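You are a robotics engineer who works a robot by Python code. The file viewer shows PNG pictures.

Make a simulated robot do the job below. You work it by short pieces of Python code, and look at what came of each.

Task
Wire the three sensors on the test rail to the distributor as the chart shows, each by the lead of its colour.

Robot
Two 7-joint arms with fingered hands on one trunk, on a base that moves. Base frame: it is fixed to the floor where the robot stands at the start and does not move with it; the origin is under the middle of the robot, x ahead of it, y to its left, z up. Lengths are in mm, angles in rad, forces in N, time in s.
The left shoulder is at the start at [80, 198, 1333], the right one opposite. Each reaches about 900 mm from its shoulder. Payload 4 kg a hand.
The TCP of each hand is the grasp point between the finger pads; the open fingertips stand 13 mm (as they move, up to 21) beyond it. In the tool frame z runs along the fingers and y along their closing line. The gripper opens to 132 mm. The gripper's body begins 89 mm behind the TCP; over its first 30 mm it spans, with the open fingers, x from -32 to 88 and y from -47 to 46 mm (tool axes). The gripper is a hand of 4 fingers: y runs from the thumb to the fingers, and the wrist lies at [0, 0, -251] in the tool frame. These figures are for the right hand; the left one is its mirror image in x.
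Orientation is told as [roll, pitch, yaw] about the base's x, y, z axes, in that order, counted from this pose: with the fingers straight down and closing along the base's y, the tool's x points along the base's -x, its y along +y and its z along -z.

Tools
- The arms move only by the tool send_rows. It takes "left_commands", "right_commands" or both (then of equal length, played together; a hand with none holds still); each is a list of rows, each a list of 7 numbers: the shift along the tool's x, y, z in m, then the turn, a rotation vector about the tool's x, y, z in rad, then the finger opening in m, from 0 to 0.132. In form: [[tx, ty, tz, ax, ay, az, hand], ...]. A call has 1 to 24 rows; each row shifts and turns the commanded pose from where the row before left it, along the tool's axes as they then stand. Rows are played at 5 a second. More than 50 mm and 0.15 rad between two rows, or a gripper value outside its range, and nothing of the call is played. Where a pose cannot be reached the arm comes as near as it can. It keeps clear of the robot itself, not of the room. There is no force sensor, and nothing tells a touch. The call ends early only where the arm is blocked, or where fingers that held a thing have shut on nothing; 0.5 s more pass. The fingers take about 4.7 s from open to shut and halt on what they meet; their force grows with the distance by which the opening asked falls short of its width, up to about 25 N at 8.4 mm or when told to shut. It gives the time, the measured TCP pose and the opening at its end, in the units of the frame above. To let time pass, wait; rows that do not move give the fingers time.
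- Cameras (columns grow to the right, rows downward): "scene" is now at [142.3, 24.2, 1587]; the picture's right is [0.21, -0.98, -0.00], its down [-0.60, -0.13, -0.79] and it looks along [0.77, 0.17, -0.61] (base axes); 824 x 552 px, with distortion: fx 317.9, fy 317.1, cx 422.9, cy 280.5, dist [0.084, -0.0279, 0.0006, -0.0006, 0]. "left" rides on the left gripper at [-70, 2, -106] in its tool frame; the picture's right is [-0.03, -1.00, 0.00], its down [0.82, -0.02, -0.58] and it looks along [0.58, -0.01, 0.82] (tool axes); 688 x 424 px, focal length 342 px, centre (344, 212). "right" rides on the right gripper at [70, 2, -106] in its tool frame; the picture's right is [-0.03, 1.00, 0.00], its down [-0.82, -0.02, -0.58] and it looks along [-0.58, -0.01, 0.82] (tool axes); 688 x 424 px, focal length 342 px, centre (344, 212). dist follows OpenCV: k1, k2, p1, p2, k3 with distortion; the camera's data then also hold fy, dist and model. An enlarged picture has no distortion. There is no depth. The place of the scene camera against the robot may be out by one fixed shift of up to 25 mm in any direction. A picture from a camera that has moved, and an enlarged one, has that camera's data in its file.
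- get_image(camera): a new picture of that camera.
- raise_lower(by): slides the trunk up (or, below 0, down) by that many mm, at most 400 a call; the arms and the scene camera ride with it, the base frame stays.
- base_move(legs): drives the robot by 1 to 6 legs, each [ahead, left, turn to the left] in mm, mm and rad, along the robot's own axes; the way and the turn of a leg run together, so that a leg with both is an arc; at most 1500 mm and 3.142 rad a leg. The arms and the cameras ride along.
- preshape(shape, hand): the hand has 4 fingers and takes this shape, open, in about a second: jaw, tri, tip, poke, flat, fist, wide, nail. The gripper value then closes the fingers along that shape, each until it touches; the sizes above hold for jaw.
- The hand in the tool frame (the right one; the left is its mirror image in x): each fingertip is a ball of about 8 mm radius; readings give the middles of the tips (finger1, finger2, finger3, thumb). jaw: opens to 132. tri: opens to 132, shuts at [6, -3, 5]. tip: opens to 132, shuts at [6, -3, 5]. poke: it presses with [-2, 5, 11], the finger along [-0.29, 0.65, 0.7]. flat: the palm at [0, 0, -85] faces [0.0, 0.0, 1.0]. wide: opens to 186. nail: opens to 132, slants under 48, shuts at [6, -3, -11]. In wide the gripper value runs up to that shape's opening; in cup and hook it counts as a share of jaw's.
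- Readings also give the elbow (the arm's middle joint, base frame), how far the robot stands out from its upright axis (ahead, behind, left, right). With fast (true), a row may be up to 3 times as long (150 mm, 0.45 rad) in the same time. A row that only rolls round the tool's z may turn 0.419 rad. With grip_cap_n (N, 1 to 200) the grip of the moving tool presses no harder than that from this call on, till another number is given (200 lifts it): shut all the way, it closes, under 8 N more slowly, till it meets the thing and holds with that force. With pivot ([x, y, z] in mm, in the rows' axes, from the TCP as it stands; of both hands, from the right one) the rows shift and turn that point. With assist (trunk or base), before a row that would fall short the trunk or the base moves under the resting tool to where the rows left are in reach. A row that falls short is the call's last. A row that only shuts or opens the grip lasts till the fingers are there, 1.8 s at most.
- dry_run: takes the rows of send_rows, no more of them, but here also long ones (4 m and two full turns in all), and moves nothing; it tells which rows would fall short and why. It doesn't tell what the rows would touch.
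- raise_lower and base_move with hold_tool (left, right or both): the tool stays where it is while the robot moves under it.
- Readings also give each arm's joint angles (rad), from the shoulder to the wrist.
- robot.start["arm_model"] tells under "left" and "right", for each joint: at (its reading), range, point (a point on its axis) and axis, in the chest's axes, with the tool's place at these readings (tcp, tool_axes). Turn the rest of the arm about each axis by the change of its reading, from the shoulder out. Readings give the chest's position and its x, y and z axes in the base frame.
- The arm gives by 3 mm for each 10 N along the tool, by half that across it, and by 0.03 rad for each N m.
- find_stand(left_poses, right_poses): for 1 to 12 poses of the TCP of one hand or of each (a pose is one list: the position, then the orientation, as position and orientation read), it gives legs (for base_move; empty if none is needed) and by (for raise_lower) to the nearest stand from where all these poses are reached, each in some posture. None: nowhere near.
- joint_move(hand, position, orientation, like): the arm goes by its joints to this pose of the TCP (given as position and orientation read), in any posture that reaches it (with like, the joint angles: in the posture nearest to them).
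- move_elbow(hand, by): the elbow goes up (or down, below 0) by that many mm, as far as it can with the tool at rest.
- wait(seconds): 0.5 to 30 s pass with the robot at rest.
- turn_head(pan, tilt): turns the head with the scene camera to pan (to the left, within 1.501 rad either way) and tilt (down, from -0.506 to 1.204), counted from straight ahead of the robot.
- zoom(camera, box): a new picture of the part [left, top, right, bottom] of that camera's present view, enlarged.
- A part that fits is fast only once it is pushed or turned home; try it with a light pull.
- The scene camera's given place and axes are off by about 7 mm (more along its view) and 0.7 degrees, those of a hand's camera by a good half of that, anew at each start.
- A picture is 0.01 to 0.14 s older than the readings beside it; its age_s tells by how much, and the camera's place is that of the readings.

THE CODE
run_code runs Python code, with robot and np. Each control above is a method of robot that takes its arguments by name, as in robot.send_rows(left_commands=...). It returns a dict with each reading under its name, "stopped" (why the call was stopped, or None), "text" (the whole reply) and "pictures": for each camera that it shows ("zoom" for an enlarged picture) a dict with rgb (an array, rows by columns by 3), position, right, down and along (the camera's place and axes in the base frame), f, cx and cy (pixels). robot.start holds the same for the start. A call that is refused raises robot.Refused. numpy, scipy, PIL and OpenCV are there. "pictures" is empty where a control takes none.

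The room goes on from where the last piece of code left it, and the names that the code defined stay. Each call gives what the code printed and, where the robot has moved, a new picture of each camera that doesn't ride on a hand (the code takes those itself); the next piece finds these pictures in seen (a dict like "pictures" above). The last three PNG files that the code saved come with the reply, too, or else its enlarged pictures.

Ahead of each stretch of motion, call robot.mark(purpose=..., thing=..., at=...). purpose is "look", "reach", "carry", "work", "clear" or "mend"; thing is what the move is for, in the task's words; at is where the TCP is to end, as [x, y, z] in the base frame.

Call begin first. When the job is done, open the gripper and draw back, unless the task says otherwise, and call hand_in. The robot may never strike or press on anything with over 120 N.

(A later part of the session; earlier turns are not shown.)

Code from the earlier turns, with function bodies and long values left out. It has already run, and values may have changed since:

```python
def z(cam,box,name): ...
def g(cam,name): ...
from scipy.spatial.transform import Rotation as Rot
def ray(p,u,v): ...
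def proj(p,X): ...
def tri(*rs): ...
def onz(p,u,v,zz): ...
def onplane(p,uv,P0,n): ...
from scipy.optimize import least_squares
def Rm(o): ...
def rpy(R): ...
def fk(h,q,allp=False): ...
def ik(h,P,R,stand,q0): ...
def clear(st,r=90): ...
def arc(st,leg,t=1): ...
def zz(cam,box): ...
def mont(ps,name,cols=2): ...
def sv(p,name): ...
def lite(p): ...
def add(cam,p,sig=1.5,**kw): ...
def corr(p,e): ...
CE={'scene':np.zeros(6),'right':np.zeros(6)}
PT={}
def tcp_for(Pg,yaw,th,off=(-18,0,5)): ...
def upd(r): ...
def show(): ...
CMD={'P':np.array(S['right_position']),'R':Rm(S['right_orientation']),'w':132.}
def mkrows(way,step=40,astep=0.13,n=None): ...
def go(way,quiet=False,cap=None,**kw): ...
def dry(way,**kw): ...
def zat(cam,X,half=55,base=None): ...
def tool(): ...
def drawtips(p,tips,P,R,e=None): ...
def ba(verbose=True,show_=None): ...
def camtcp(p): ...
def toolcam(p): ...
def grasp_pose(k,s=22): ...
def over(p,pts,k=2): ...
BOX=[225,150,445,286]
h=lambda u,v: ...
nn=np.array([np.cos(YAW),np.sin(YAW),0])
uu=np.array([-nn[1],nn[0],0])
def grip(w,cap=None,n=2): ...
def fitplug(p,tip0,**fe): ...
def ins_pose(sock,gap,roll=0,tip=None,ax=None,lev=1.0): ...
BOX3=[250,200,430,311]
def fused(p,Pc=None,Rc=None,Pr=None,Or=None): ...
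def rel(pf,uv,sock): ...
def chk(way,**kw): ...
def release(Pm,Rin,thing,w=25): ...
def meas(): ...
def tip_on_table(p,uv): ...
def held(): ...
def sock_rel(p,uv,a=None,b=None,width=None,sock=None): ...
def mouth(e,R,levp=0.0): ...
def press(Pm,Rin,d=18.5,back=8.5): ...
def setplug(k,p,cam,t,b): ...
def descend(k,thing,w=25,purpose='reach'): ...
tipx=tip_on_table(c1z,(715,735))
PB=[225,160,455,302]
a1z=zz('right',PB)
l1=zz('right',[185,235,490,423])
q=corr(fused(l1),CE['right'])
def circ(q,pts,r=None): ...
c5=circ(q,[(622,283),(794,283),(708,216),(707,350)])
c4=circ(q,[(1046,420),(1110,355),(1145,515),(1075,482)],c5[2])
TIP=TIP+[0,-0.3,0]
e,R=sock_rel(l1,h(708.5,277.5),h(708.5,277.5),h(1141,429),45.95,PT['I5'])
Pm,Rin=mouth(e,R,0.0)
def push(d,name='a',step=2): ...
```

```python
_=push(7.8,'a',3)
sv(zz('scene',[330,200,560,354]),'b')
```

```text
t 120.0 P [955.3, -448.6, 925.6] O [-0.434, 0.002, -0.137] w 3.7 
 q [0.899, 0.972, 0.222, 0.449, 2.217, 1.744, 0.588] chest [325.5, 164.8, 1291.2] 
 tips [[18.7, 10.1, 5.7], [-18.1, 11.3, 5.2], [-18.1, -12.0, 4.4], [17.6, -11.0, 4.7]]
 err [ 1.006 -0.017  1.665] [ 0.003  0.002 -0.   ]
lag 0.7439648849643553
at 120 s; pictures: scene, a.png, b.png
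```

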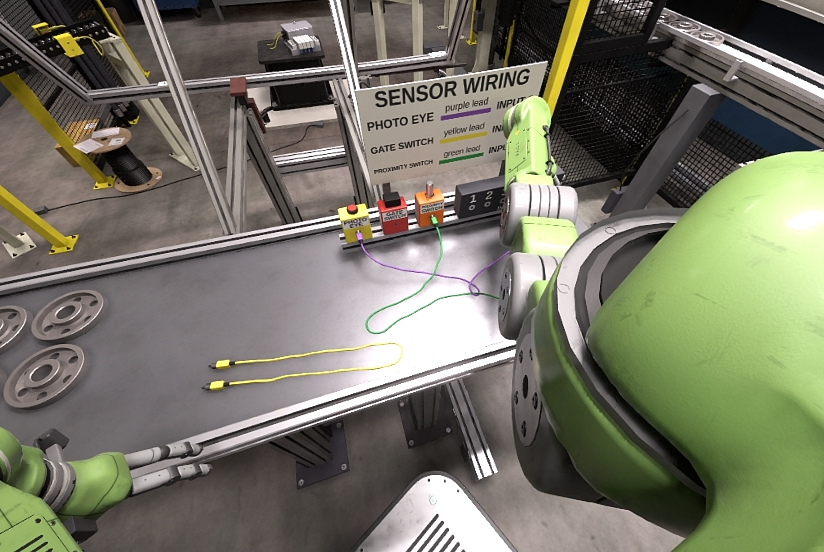

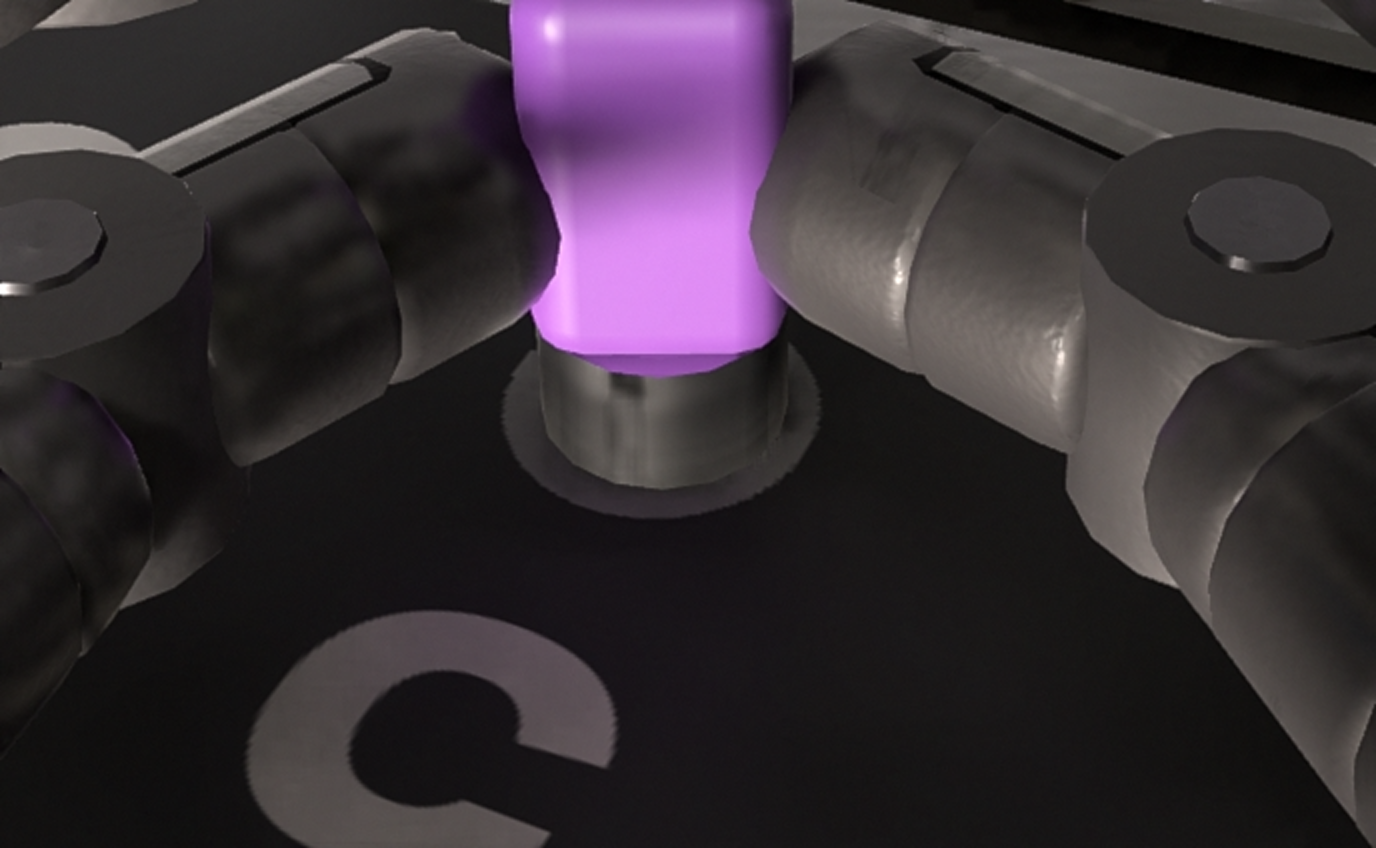

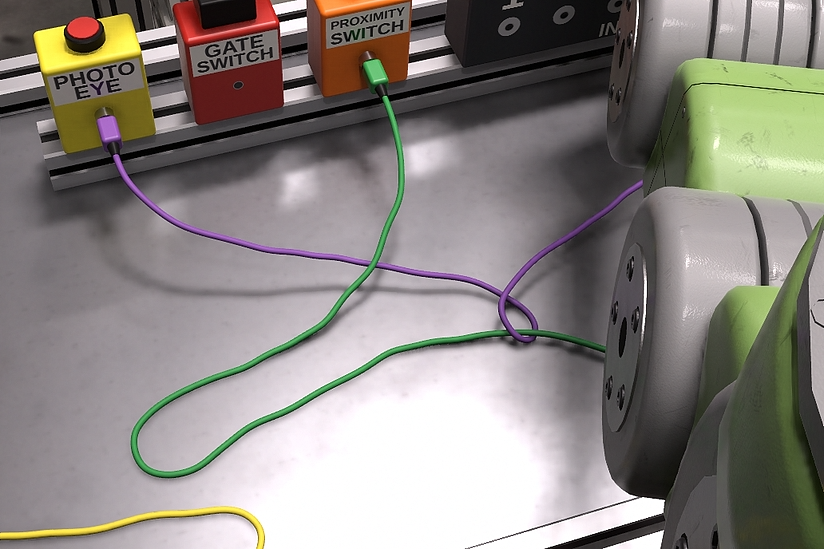

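```python
cz=zz('scene',[445,270,511,314]);sv(cz,'c')
q=corr(zz('scene',[330,200,560,354]),CE['scene']);print([onz(q,*uv,846) for uv in [(400,348),(520,333),(570,339),(605,349)]])
def release(Pm,Rin,thing,w=25,d=10.5):
    robot.mark(purpose='clear',thing=thing,at=list(Pm-nn*25+[0,0,30]))
    go([(Pm+nn*d,Rin,CMD['w'])],quiet=True)
    grip(w,n=3)
release(Pm,Rin,'purple plug in input 5')
way=[(CMD['P']-nn*20-Rin[:,2]*28,Rin,25),(np.array([865,-340,950]),Rm([-0.2,0,-0.8]),25),(np.array([790,-255,915]),Rm([0,0,-1.65]),25)]
if chk(way,step=35):
    robot.mark(purpose='reach',thing='green lead, second plug',at=[745,-270,857])
    go(way,step=35)
    h3=g('right','a')
```

```text
[array([827.951, -89.376, 846.   ]), array([ 802.977, -170.425,  846.   ]), array([ 783.666, -199.044,  846.   ]), array([ 766.196, -216.267,  846.   ])]
 err [-1.465  0.273  1.565] [ 0.005 -0.001 -0.004]
t 122.1 P [955.2, -449.1, 921.3] O [-0.432, 0.003, -0.141] w 23.8 
 q [0.897, 0.997, 0.195, 0.433, 2.222, 1.728, 0.602] chest [324.7, 165.4, 1291.6] 
 tips [[17.9, 20.2, 5.6], [-17.6, 12.1, 2.6], [-18.1, -12.9, 1.8], [17.9, -20.3, 4.9]]
t 125.5 P [789.1, -255.3, 916.2] O [-0.002, 0.001, -1.654] w 25.0 
 q [0.963, -0.136, 1.051, 1.148, 1.829, 2.88, 1.25] chest [324.0, 166.9, 1295.2] 
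 tips [[17.9, 20.2, 5.6], [-18.5, 21.2, 4.7], [-18.1, -20.2, 4.9], [17.9, -20.3, 4.9]]
 err [-0.9 -0.3  1.2] [ 0.001  0.002 -0.004]
at 125 s; pictures: scene, c.png, a.png
```

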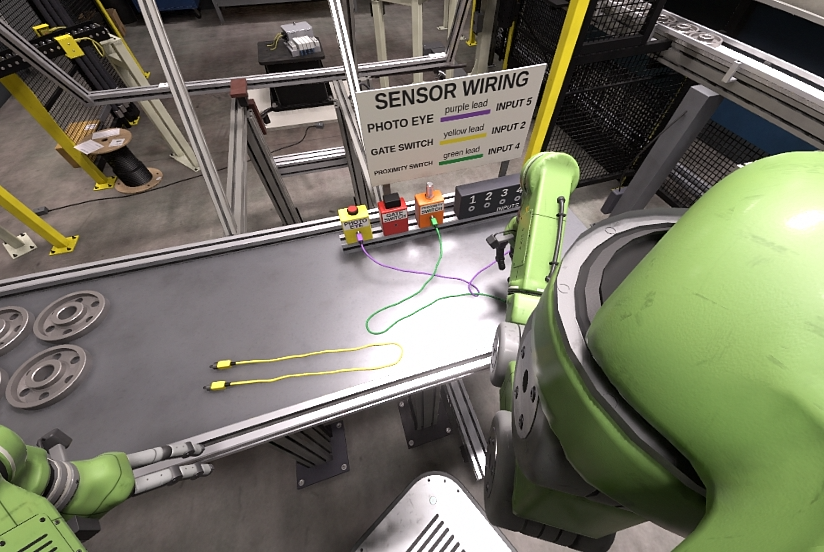

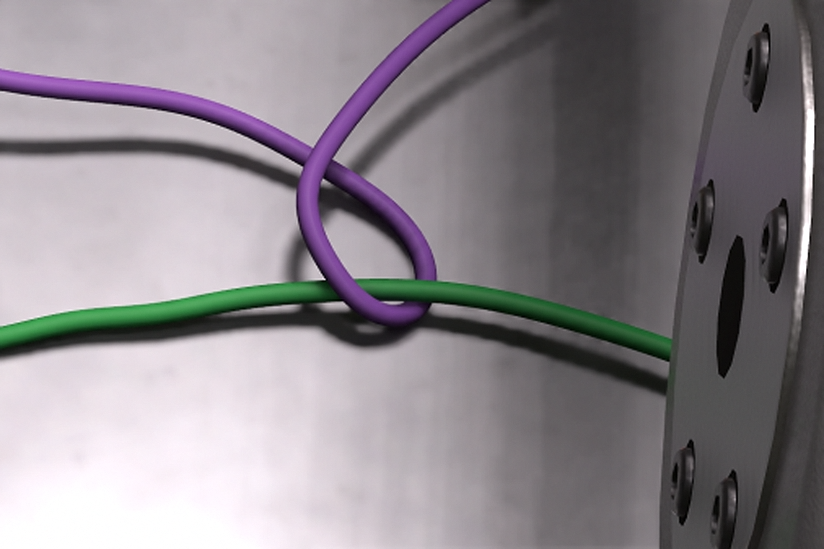

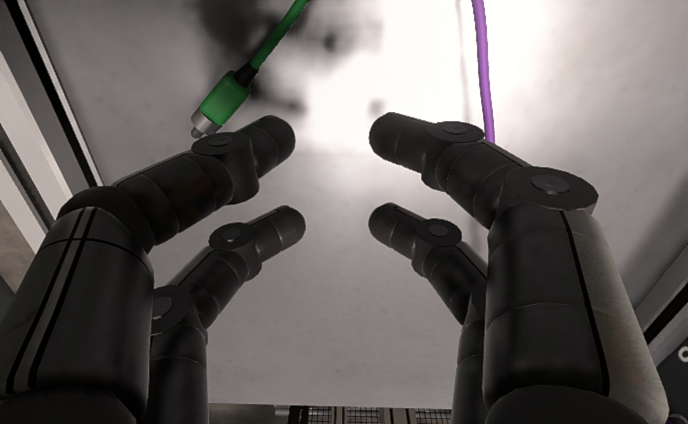

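```python
h3z=zz('right',[140,45,310,150]);sv(over(h3z,[]),'a')
print(proj(corr(h3,CE['right']),PT['I5']-nn*20))
sv(over(zz('right',[440,0,688,300]),[PT['I5'],PT['I5']-nn*42]),'b')
```

```text
[652.689 427.651]
at 125 s; pictures: a.png, b.png
```

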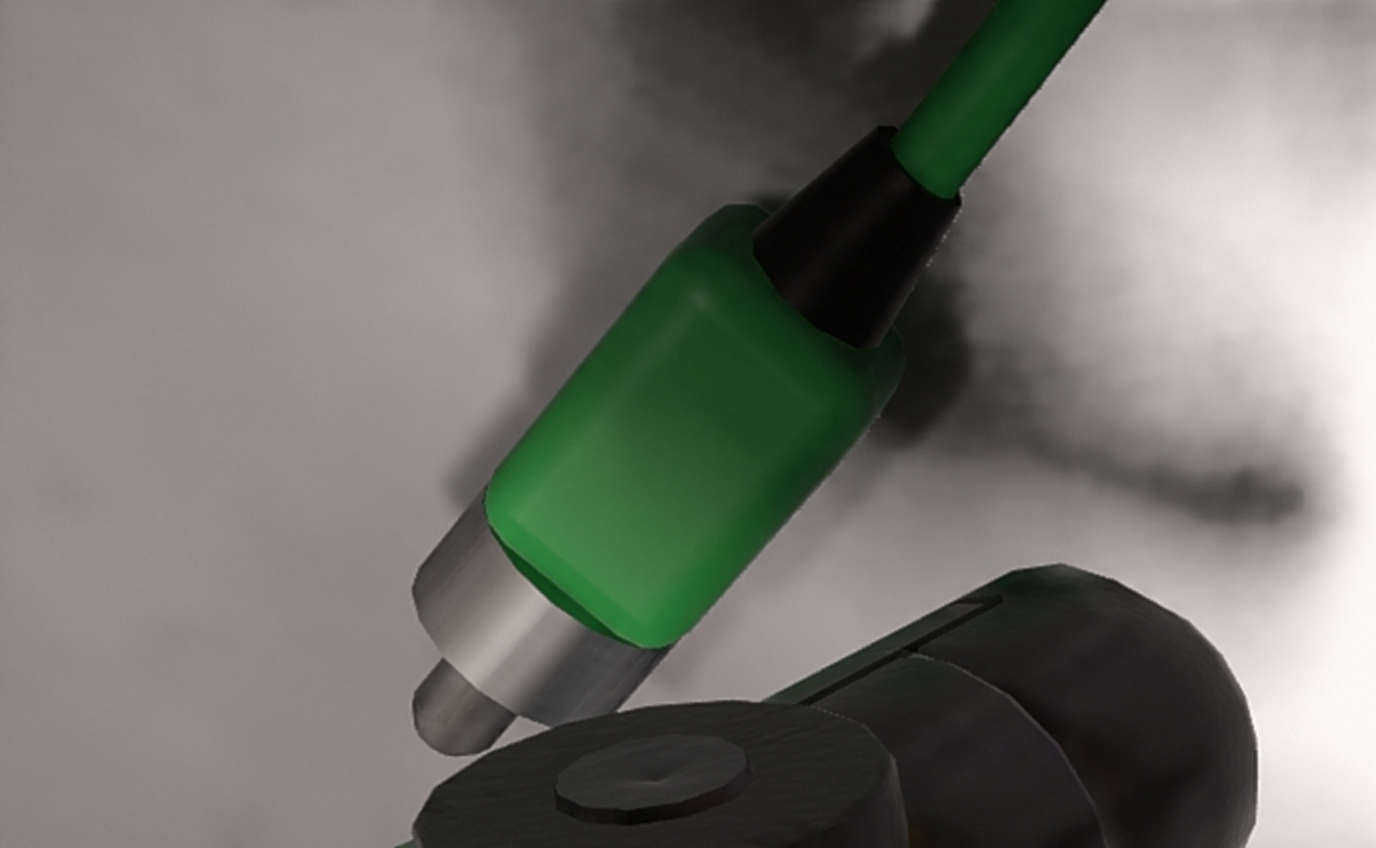

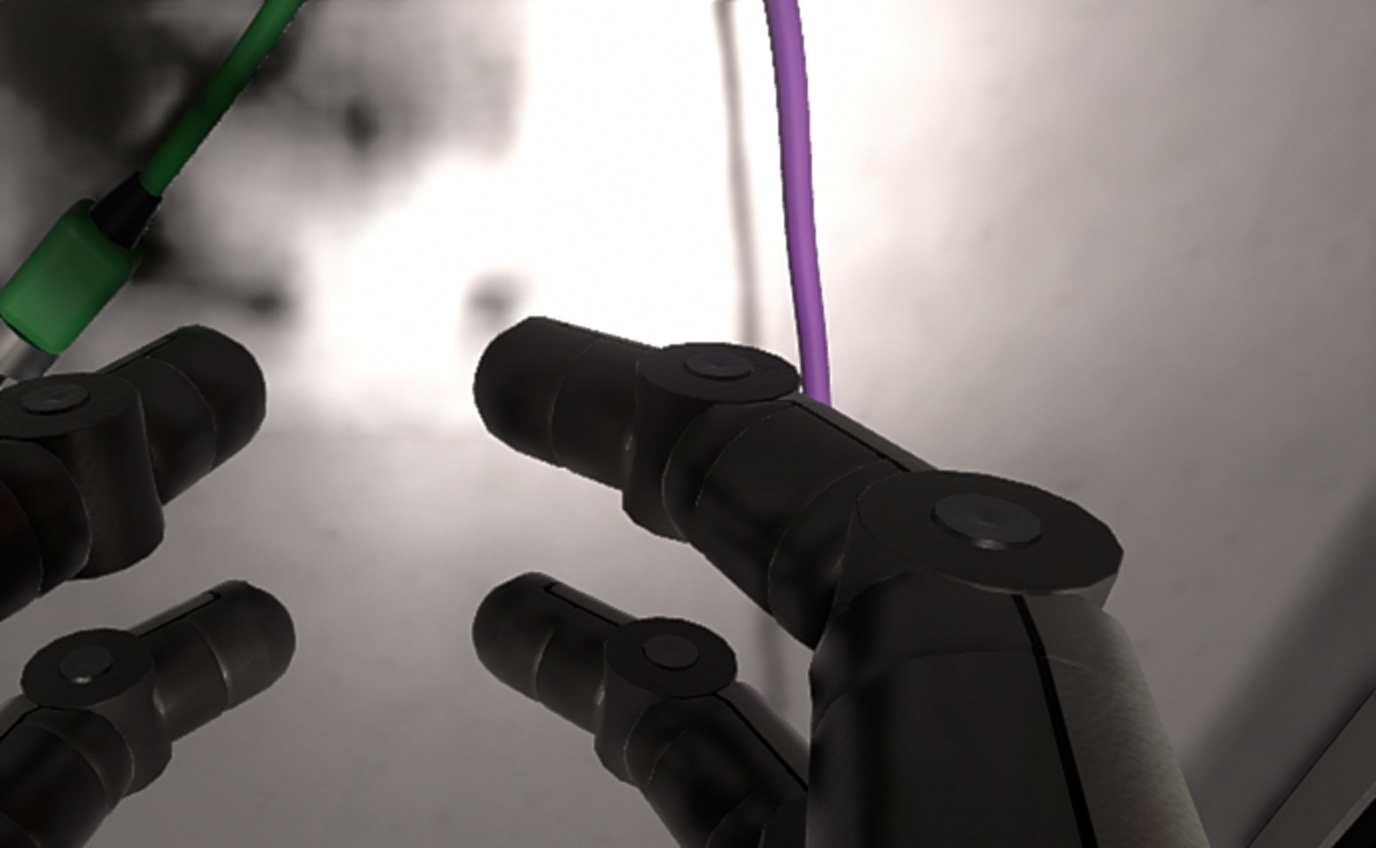

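```python
setplug('G2',h3z,'right',t=h(433,733),b=h(921,165))
Pg,Rg=grasp_pose('G2');print(Pg,rpy(Rg))
way=[(Pg+[0,0,28],Rg,25)]
if -2.7<rpy(Rg)[2]<-1.9 and chk(way+[(Pg,Rg,25)],step=20):
    robot.mark(purpose='reach',thing='green lead, second plug',at=list(Pg))
    go(way,step=20)
    HB=[235,118,435,242];h2z=zz('right',HB);sv(over(h2z,[PT['G2_t'],PT['G2_b']]),'c');print(camtcp(h2z))
```

```text
G2 [ 710.501 -253.718  848.3  ] [ 751.558 -222.975  848.3  ] 51.29084276984146 -143.17435751681919
[ 748.319 -225.4    857.3  ] [ 0.     0.    -2.499]
t 127.9 P [748.4, -224.8, 885.6] O [-0.004, 0.0, -2.496] w 25.0 
 q [0.969, -0.319, 1.002, 1.363, 1.894, 2.812, 2.15] chest [323.3, 167.6, 1298.1] 
 tips [[17.9, 20.2, 5.6], [-18.5, 21.2, 4.7], [-18.1, -20.2, 4.9], [17.9, -20.3, 4.9]]
 err [0.081 0.6   0.3  ] [0.003 0.002 0.003]
(array([ 746.785, -225.864,  886.838]), array([-0.003, -0.002, -2.496]))
at 128 s; pictures: scene, c.png
```

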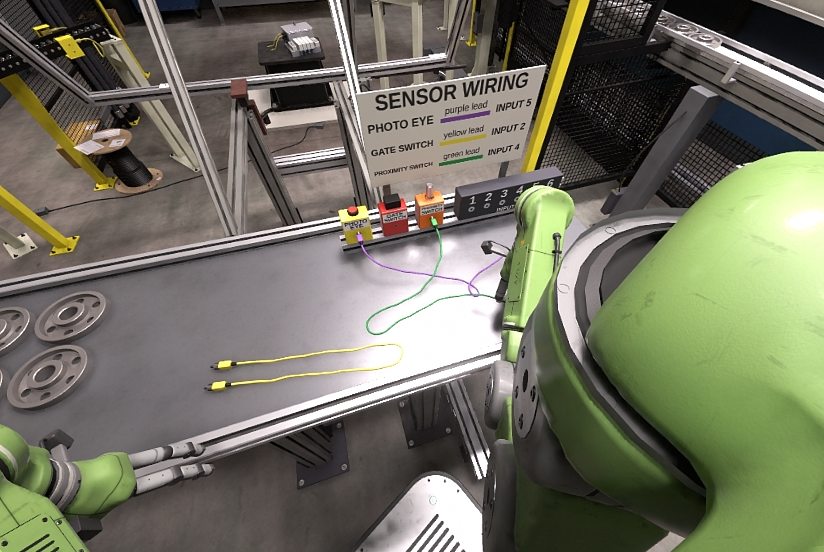

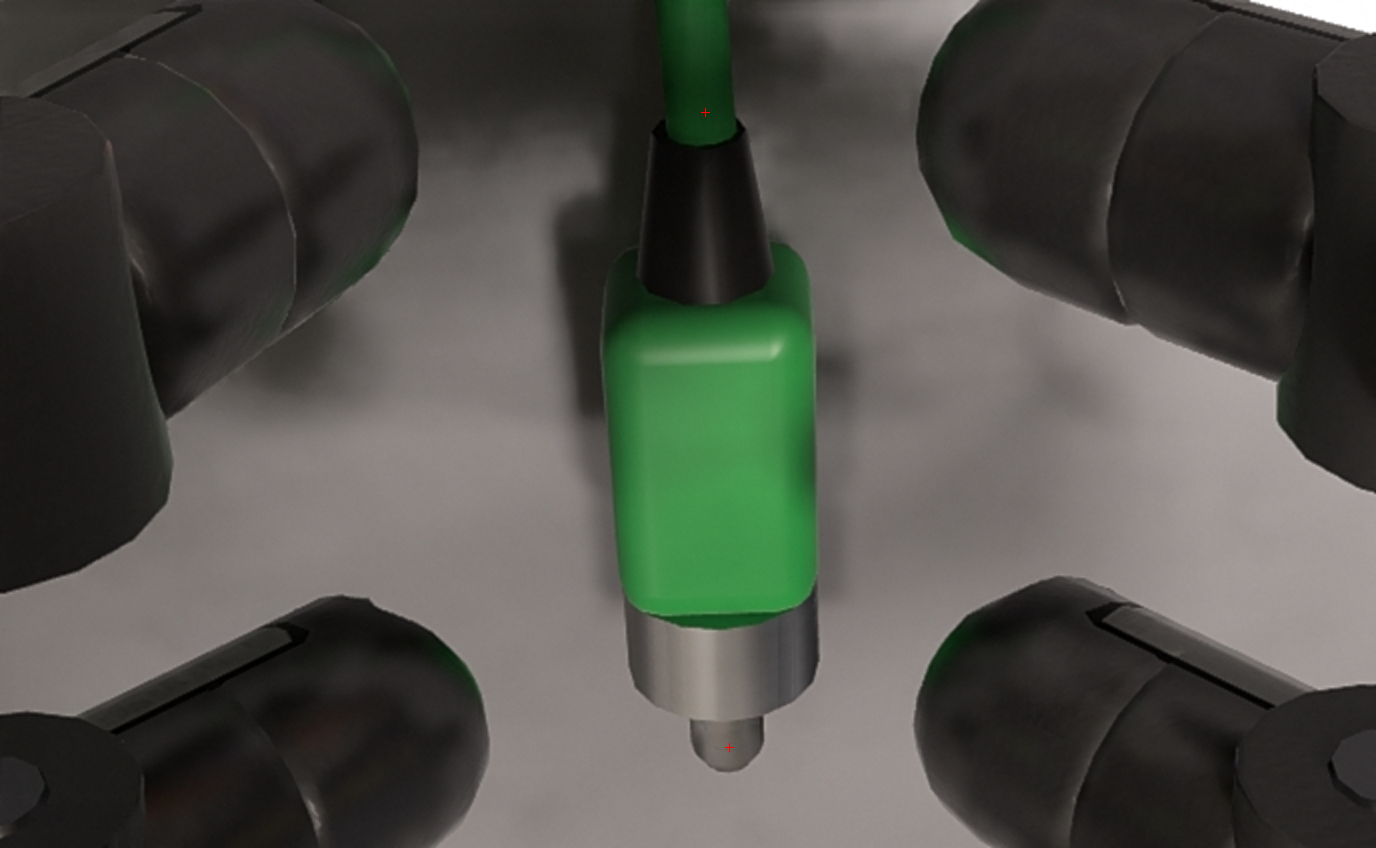

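```python
setplug('G2',fused(h2z),'right',t=h(728,763),b=h(699,131))
b1z=descend('G2','green lead, second plug')
P,R=meas();tipx=R.T@(PT['G2_t']-P);print(tipx)
assert abs(tipx[0]+47.5)<2.5 and abs(tipx[1])<2 and tipx[2]<10.2
grip(4,n=3);c1z=zz('right',BOX);sv(over(c1z,[]),'a')
TIP=np.array([-46.6,-0.4,8]);AX=np.array([-1,0,-0.03])
RL4=np.radians(-17)
Pa,Ra=ins_pose(PT['I4'],16,roll=RL4,lev=0)
way1=[(CMD['P']+[2,0,28],CMD['R'],4),(np.array([790,-275,935]),Rm([0,0,-1.5]),4),(Pa-nn*45+uu*15+[0,0,35],Rm([RL4*0.85,0,-0.3]),4)]
way2=[(Pa-nn*12+[0,0,5],Ra,4),(Pa,Ra,4)]
ok=robot.dry_run(right_commands=[list(np.r_[A[1].T@(B[0]-A[0])/1000,Rot.from_matrix(A[1].T@B[1]).as_rotvec(),0.004]) for A,B in zip([(CMD['P'],CMD['R'])]+way1+way2,way1+way2+[(Pa+nn*38,Ra)])])['text'];print(ok)
if held() and 'every row' in ok:
    robot.mark(purpose='carry',thing='green lead, plug for input 4',at=list(Pa+nn*16))
    go(way1,step=22)
    v1=g('right','b');sv(over(zat('right',PT['I5'],80,base=v1),[]),'c')
```

```text
G2 [ 710.897 -253.596  848.3  ] [ 751.671 -222.63   848.3  ] 51.199753957136615 -142.7848946641674
 err [-1.186  0.949  0.3  ] [ 0.002  0.004 -0.002]
offset [-1.288  1.031  0.157]
t 130.1 P [749.0, -225.7, 857.9] O [-0.004, -0.002, -2.496] w 25.0 
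 q [0.967, -0.269, 0.846, 1.424, 2.011, 2.681, 2.269] chest [323.4, 167.6, 1298.1] 
 tips [[17.9, 20.2, 5.6], [-18.5, 21.2, 4.7], [-18.1, -20.2, 4.9], [17.9, -20.3, 4.9]]
 err [-0.774  0.379  0.757] [ 0.002  0.004 -0.004]
at [ 748.763 -225.659  858.037] aim [ 748.486 -225.049  857.3  ]
[-47.031  -0.491   9.843]
t 132.0 P [748.9, -225.7, 858.1] O [-0.004, -0.002, -2.494] w 6.4 
 q [0.967, -0.269, 0.846, 1.424, 2.011, 2.681, 2.269] chest [323.4, 167.6, 1298.2] 
 tips [[18.0, 8.8, 4.0], [-18.4, 11.6, 4.6], [-17.9, -12.8, 5.1], [18.5, -8.4, 4.3]]
every row is in reach
right fingertips at the last pose, as now bent (base frame): [[955.0, -395.0, 918.0], [991.0, -398.0, 916.0], [988.0, -422.0, 924.0], [953.0, -411.0, 923.0]]
t 136.3 P [892.2, -379.3, 960.5] O [-0.251, 0.001, -0.298] w 5.9 
 q [0.92, 0.485, 0.918, 0.438, 2.131, 2.187, 0.428] chest [327.3, 166.2, 1298.5] 
 tips [[18.1, 7.7, 4.6], [-18.4, 11.6, 4.6], [-17.9, -12.8, 5.1], [18.1, -9.4, 4.3]]
 err [-0.978 -0.406  1.102] [0.001 0.001 0.002]
at 137 s; pictures: scene, a.png, b.png, c.png
```

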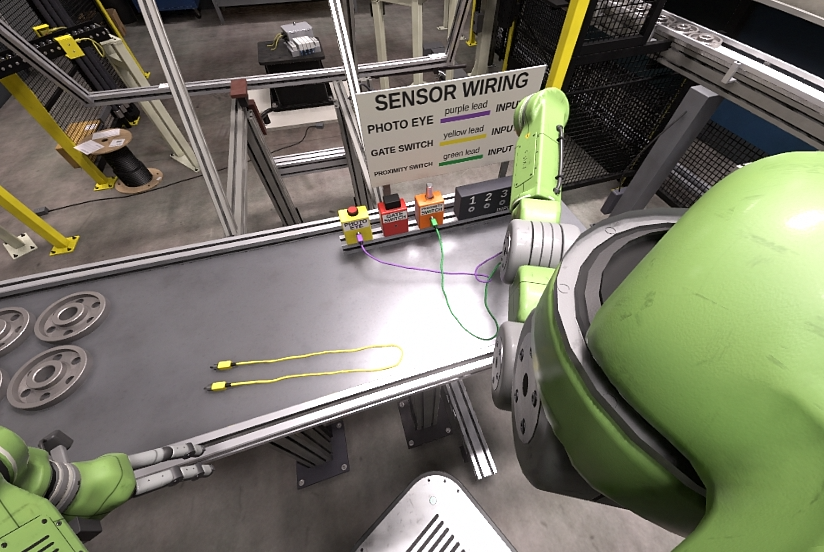

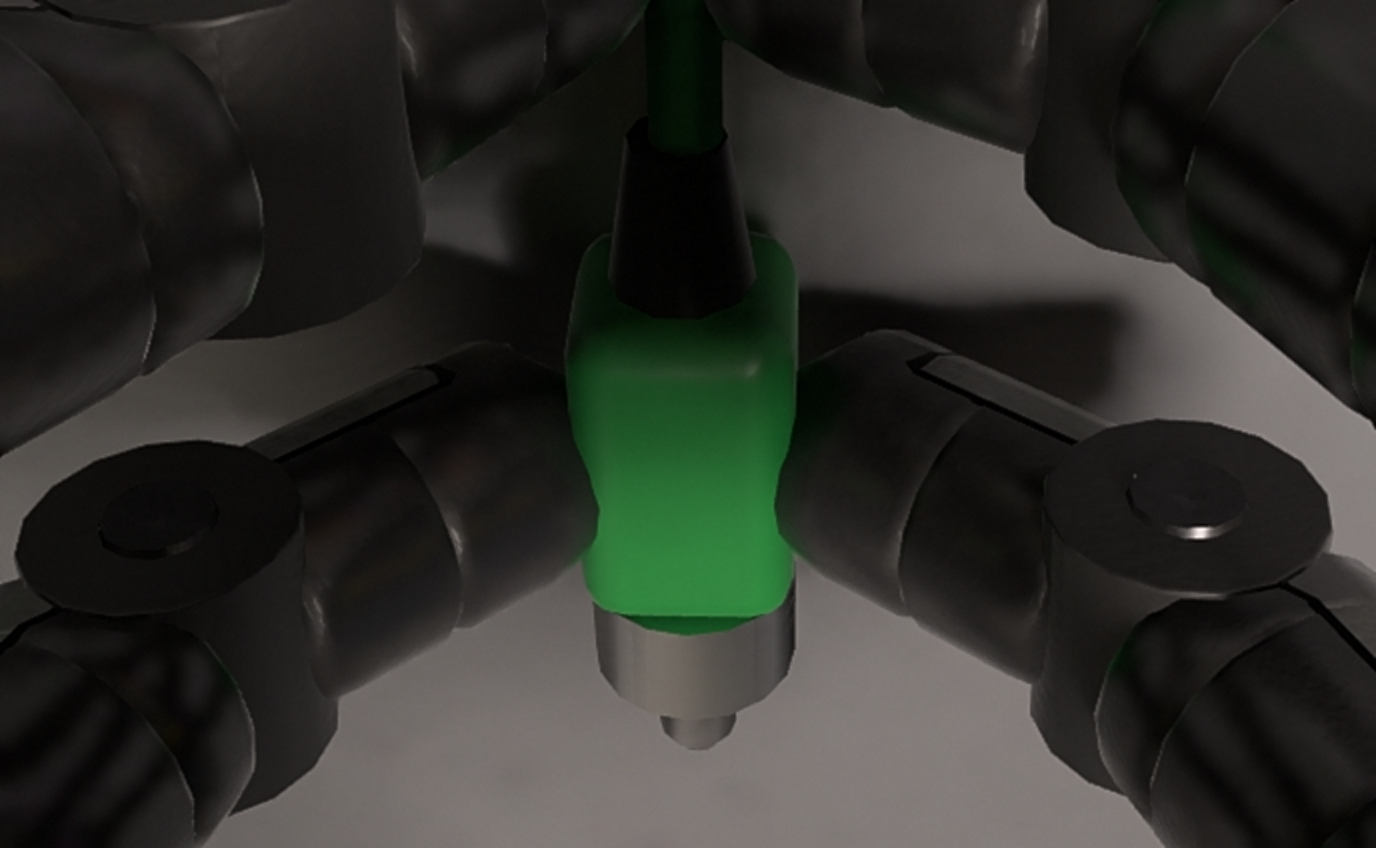

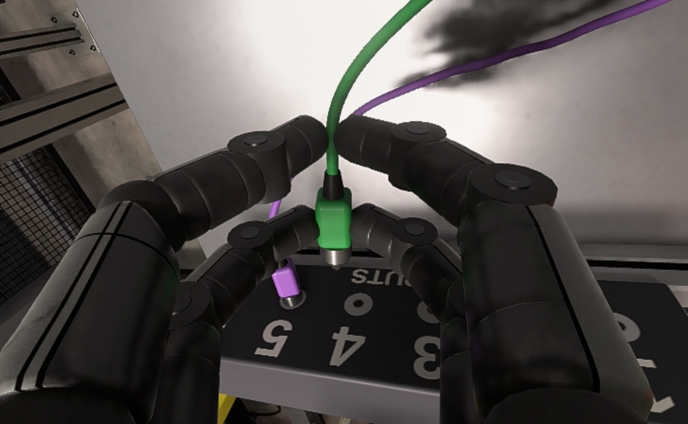

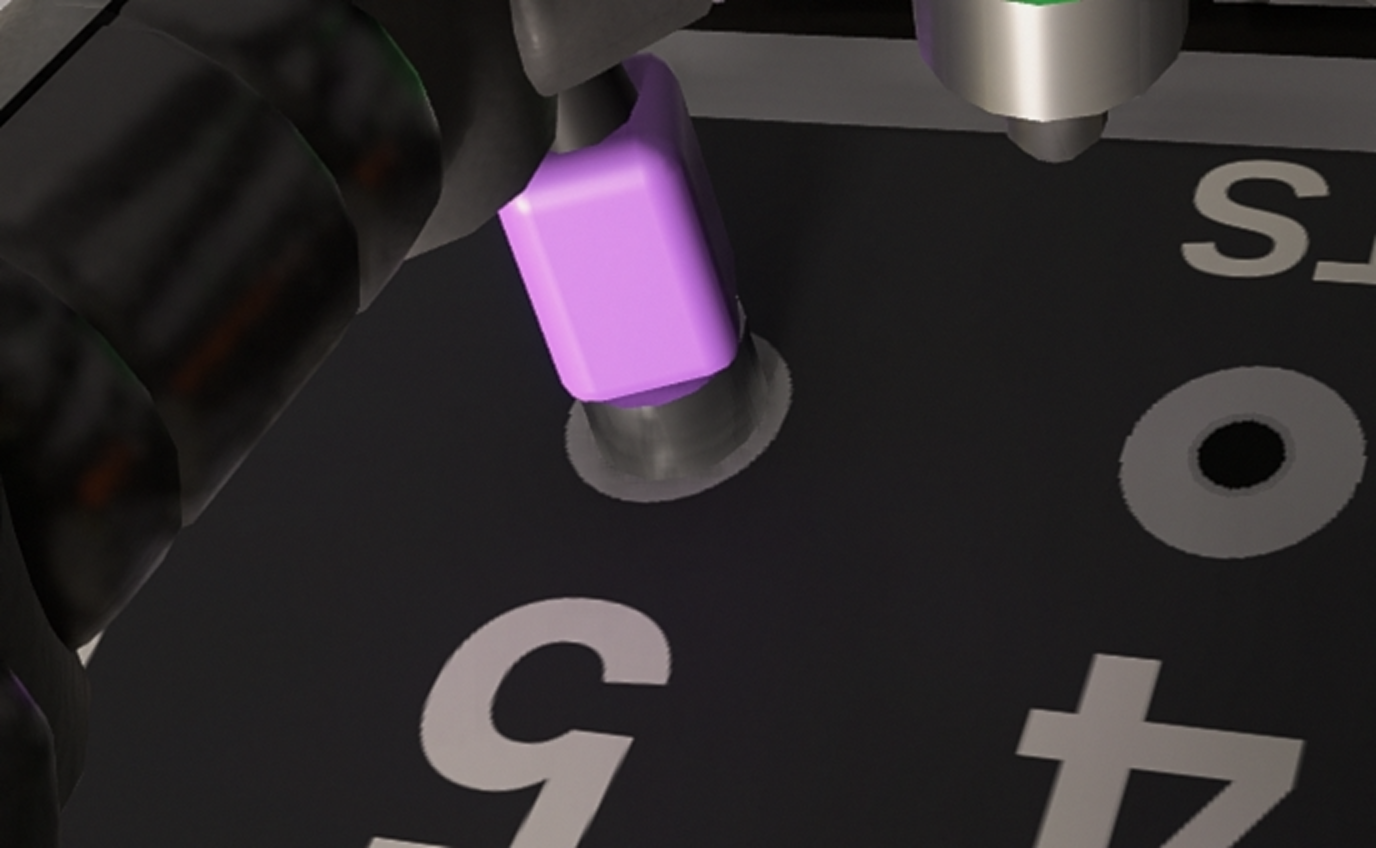

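```python
v1z=zat('right',PT['I5'],80,base=v1);add('right',fused(v1z),1,I4=h(1242,454.5))
TIP,AX=fitplug(c1z,tipx,boot=(676,160),base=(682,319),body=(688,616),slv=(694,719),pin=(697,750),slvw=(595,796),bodyw=(566,798))
Pa,Ra=ins_pose(PT['I4'],16,roll=RL4,lev=1);print(rpy(Ra))
way2=[(Pa-nn*12+[0,0,6],Ra,4),(Pa,Ra,4)]
if chk(way2+[(Pa+nn*38,Ra,4)]):
    go(way2,step=14)
    g('right','a');a1z=zz('right',PB);sv(over(a1z,[PT['I4']]),'b');print(camtcp(a1z))
    l1=zz('right',[185,235,490,423]);sv(over(l1,[PT['I3'],PT['I4'],PT['I5']]),'c')
```

```text
tip [-46.926  -1.121   9.69 ] axis [-0.998 -0.018  0.066] nose-up deg -3.790472456986457 res [ 0.073  0.313 -0.268 -0.674  0.255  0.526 -0.155 -0.283  0.481 -0.173
  0.133 -0.461 -1.829  0.111 -0.314 -0.205 -2.581]
[-0.298 -0.058 -0.109]
t 138.1 P [934.0, -399.7, 922.6] O [-0.298, -0.06, -0.108] w 5.9 
 q [0.913, 0.581, 0.695, 0.496, 2.297, 1.909, 0.438] chest [324.9, 167.1, 1293.3] 
 tips [[18.1, 7.7, 4.6], [-18.4, 11.6, 4.6], [-17.9, -12.8, 5.1], [18.1, -9.4, 4.3]]
 err [-0.597  0.927 -0.456] [-0.    -0.002  0.001]
(array([ 932.766, -399.942,  922.833]), array([-0.298, -0.065, -0.106]))
at 138 s; pictures: scene, a.png, b.png, c.png
```

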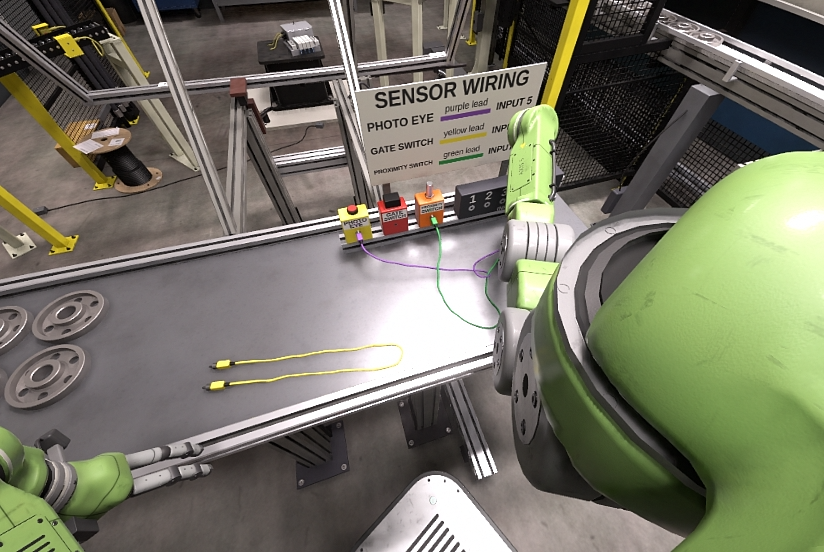

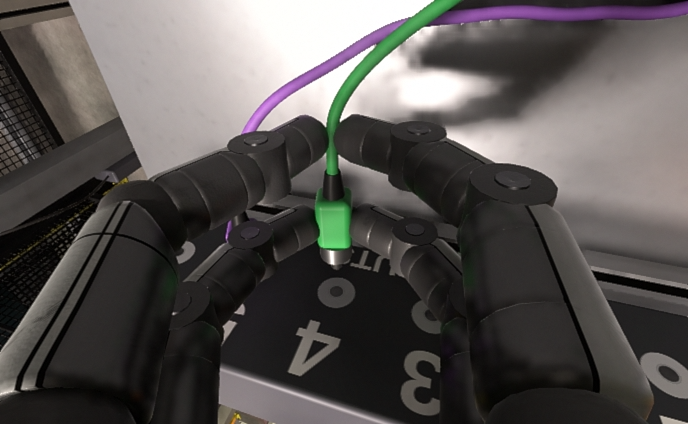

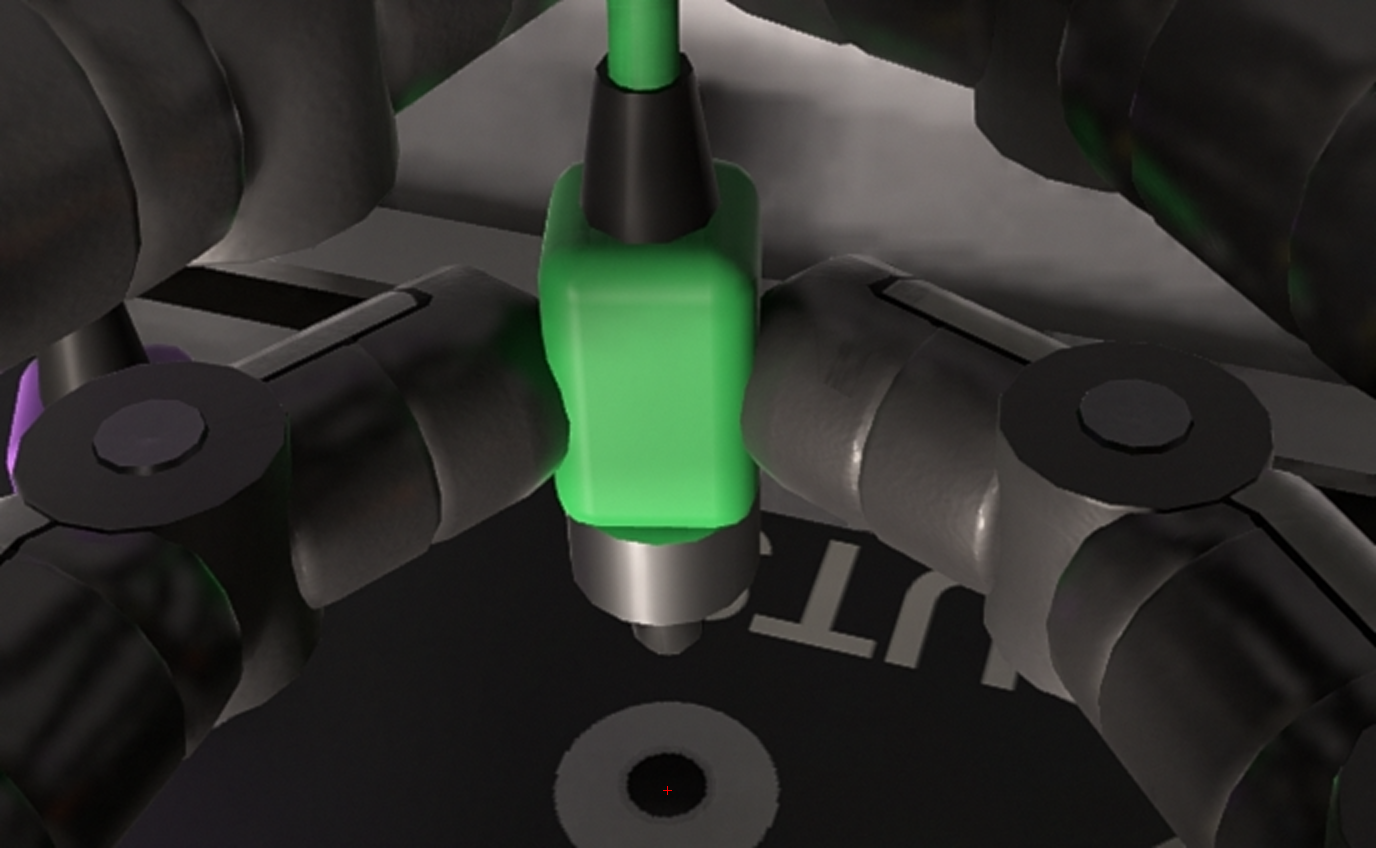

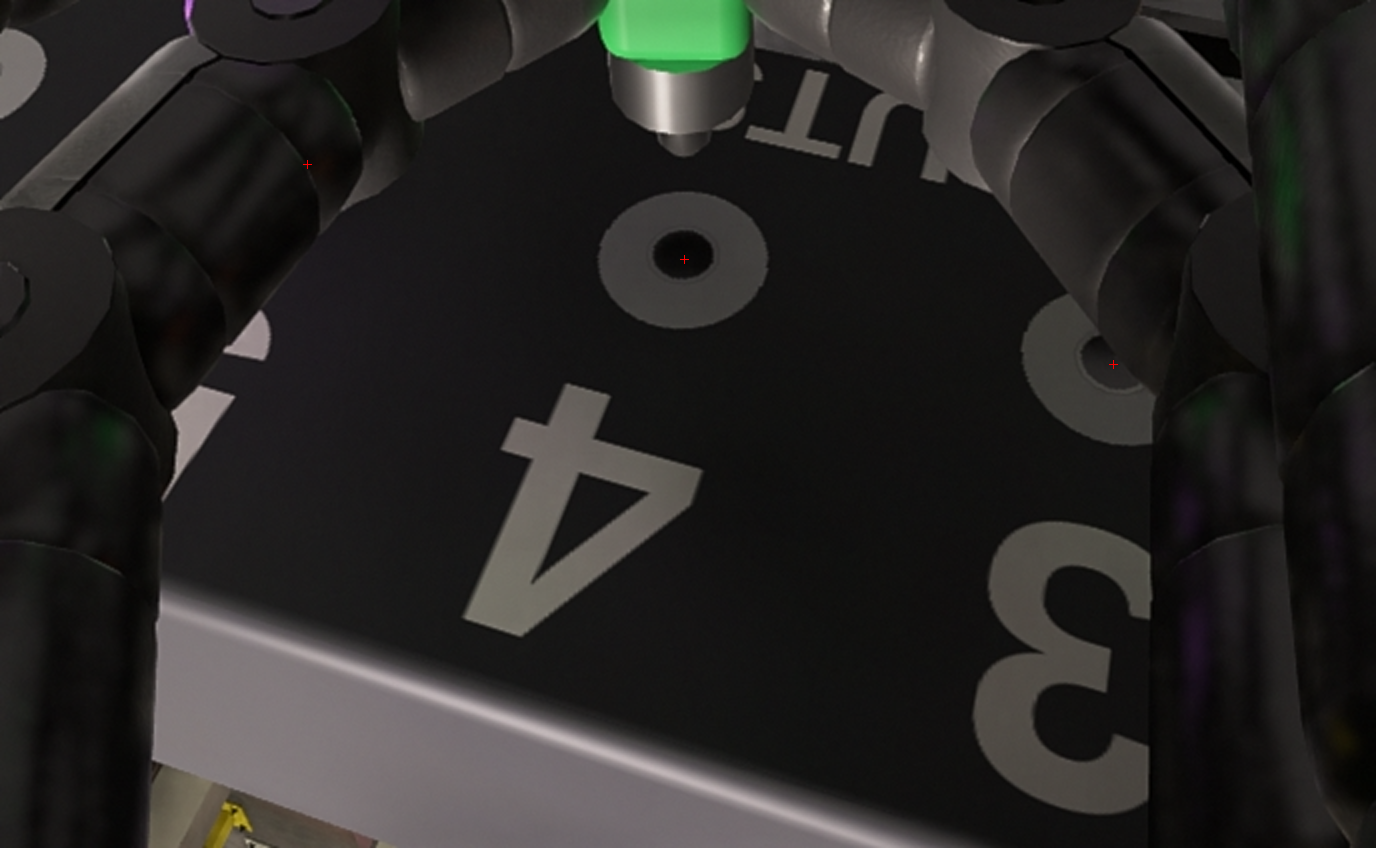

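```python
tipx=np.array([-47.0,-0.5,9.2])
TIP,AX=fitplug(a1z,tipx,boot=(644,95),base=(650,243),body=(656,527),slv=(664,626),pin=(667,655),slvw=(568,760))
add('right',fused(l1),1,I4=h(683.5,255));add('right',fused(l1),1.5,I3=h(1113,362))
s=ba(show_=['I4','I2','GS'])
e,R=sock_rel(l1,h(683.5,255),h(683.5,255),h(1113,362),45.95,PT['I4'])
Pm,Rin=mouth(e,R,1.0)
if abs(e@uu)<3 and abs(e[2])<3 and chk([(Pm+nn*20,Rin,4)]):
    robot.mark(purpose='work',thing='green plug into input 4',at=list(Pm+nn*11))
    go([(Pm-nn*5,Rin,4),(Pm+nn*3,Rin,4)],step=3)
    sv(over(zz('right',BOX3),[]),'a')
```

```text
tip [-47.393  -1.181  10.527] axis [-0.998 -0.015  0.066] nose-up deg -3.777902021829208 res [ 0.056 -0.452 -0.22   0.188  0.407  0.664 -0.298 -0.531  0.115 -0.041
 -0.385 -0.089 -0.879 -0.25  -0.721]
GS [1048.109  -62.518  916.788] [0.744 0.346 0.651]
I2 [1010.381 -320.909  916.811] [0.705 0.543 0.666]
I4 [ 997.097 -412.09   916.823] [0.711 0.516 0.653]
cost 26.341097956937443 142 {'scene': array([-4.739, -2.391, 19.687, 19.412, -8.434,  1.063]), 'right': array([ 4.111,  3.074,  6.055,  1.232, -4.221, -2.002])} [0.32  0.295 0.236 0.002 0.002 0.001]
by map   : along 16.79 left -0.30 up 0.58 [ 0.034  0.235 -0.277]
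by scale : along 16.97 left -0.35 up 0.45 45.88865290539196 [ 0.207  0.161 -0.41 ]
plug off axis: yaw -0.004 pitch 0.004
t 139.9 P [952.7, -403.8, 922.9] O [-0.294, -0.056, -0.117] w 5.9 
 q [0.897, 0.731, 0.559, 0.428, 2.32, 1.854, 0.499] chest [324.9, 167.2, 1293.5] 
 tips [[18.1, 7.7, 4.6], [-18.4, 11.6, 4.6], [-17.9, -12.8, 5.1], [18.1, -9.4, 4.3]]
 err [-1.671 -0.145 -0.772] [ 0.003 -0.002 -0.004]
at 140 s; pictures: scene, a.png
```

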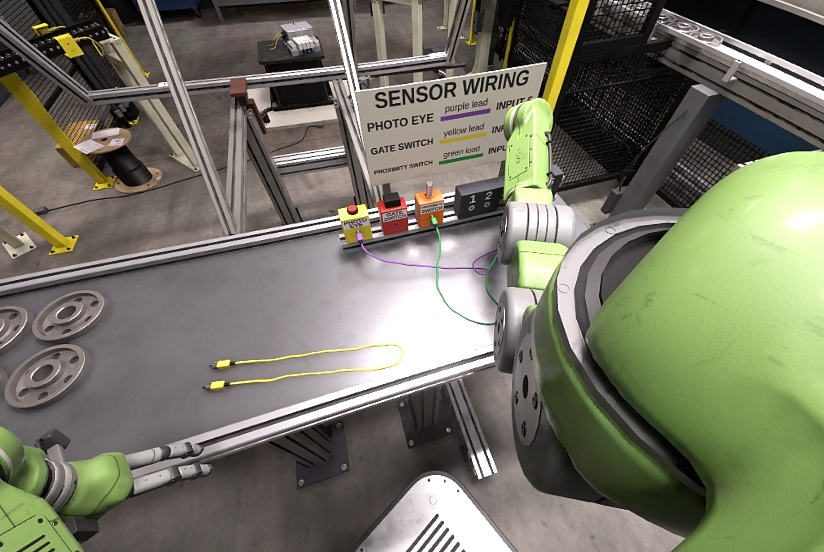

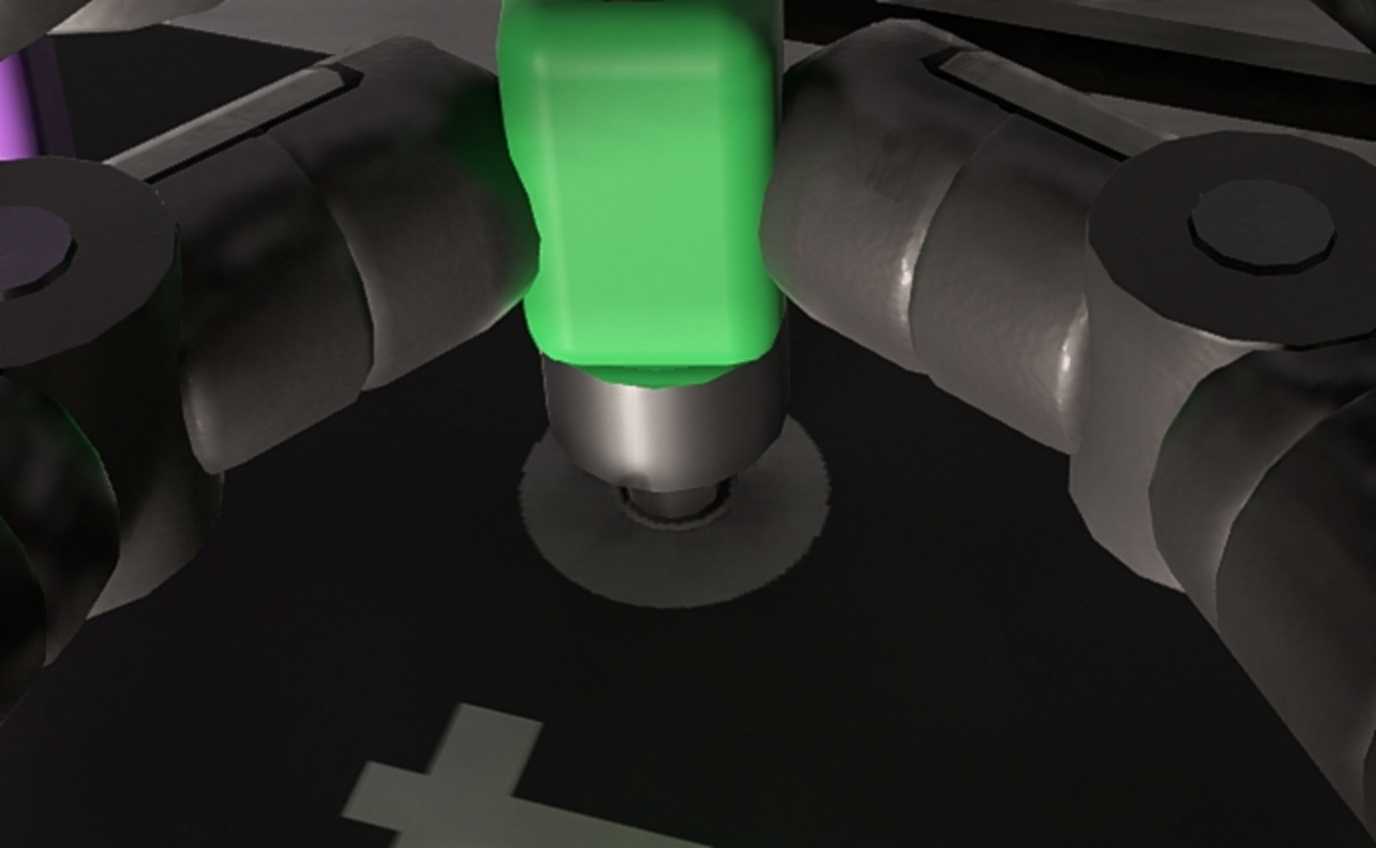

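```python
go([(Pm+nn*6,Rin,4)],step=2,quiet=True)
grip(0,n=1)
sv(over(zz('right',BOX3),[]),'a')
_=push(18,'b')
```

```text
err [-2.74  -1.712 -0.172] [ 0.005  0.001 -0.004]
t 141.2 P [954.9, -405.7, 923.5] O [-0.293, -0.053, -0.117] w 5.9 
 q [0.895, 0.754, 0.536, 0.417, 2.325, 1.843, 0.51] chest [323.7, 166.6, 1293.2] 
 tips [[18.3, 5.2, 2.9], [-18.4, 11.6, 4.6], [-18.0, -12.6, 3.6], [17.9, -6.7, 3.7]]
t 143.0 P [960.1, -405.3, 922.1] O [-0.293, -0.051, -0.122] w 5.8 
 q [0.89, 0.836, 0.449, 0.384, 2.342, 1.803, 0.545] chest [320.4, 168.5, 1294.1] 
 tips [[18.3, 5.2, 2.9], [-18.4, 11.6, 4.6], [-17.9, -11.2, 4.6], [17.9, -6.7, 3.7]]
 err [-9.114  0.522 -1.572] [ 0.005  0.003 -0.009]
lag -9.335182186492037
at 143 s; pictures: scene, a.png, b.png
```

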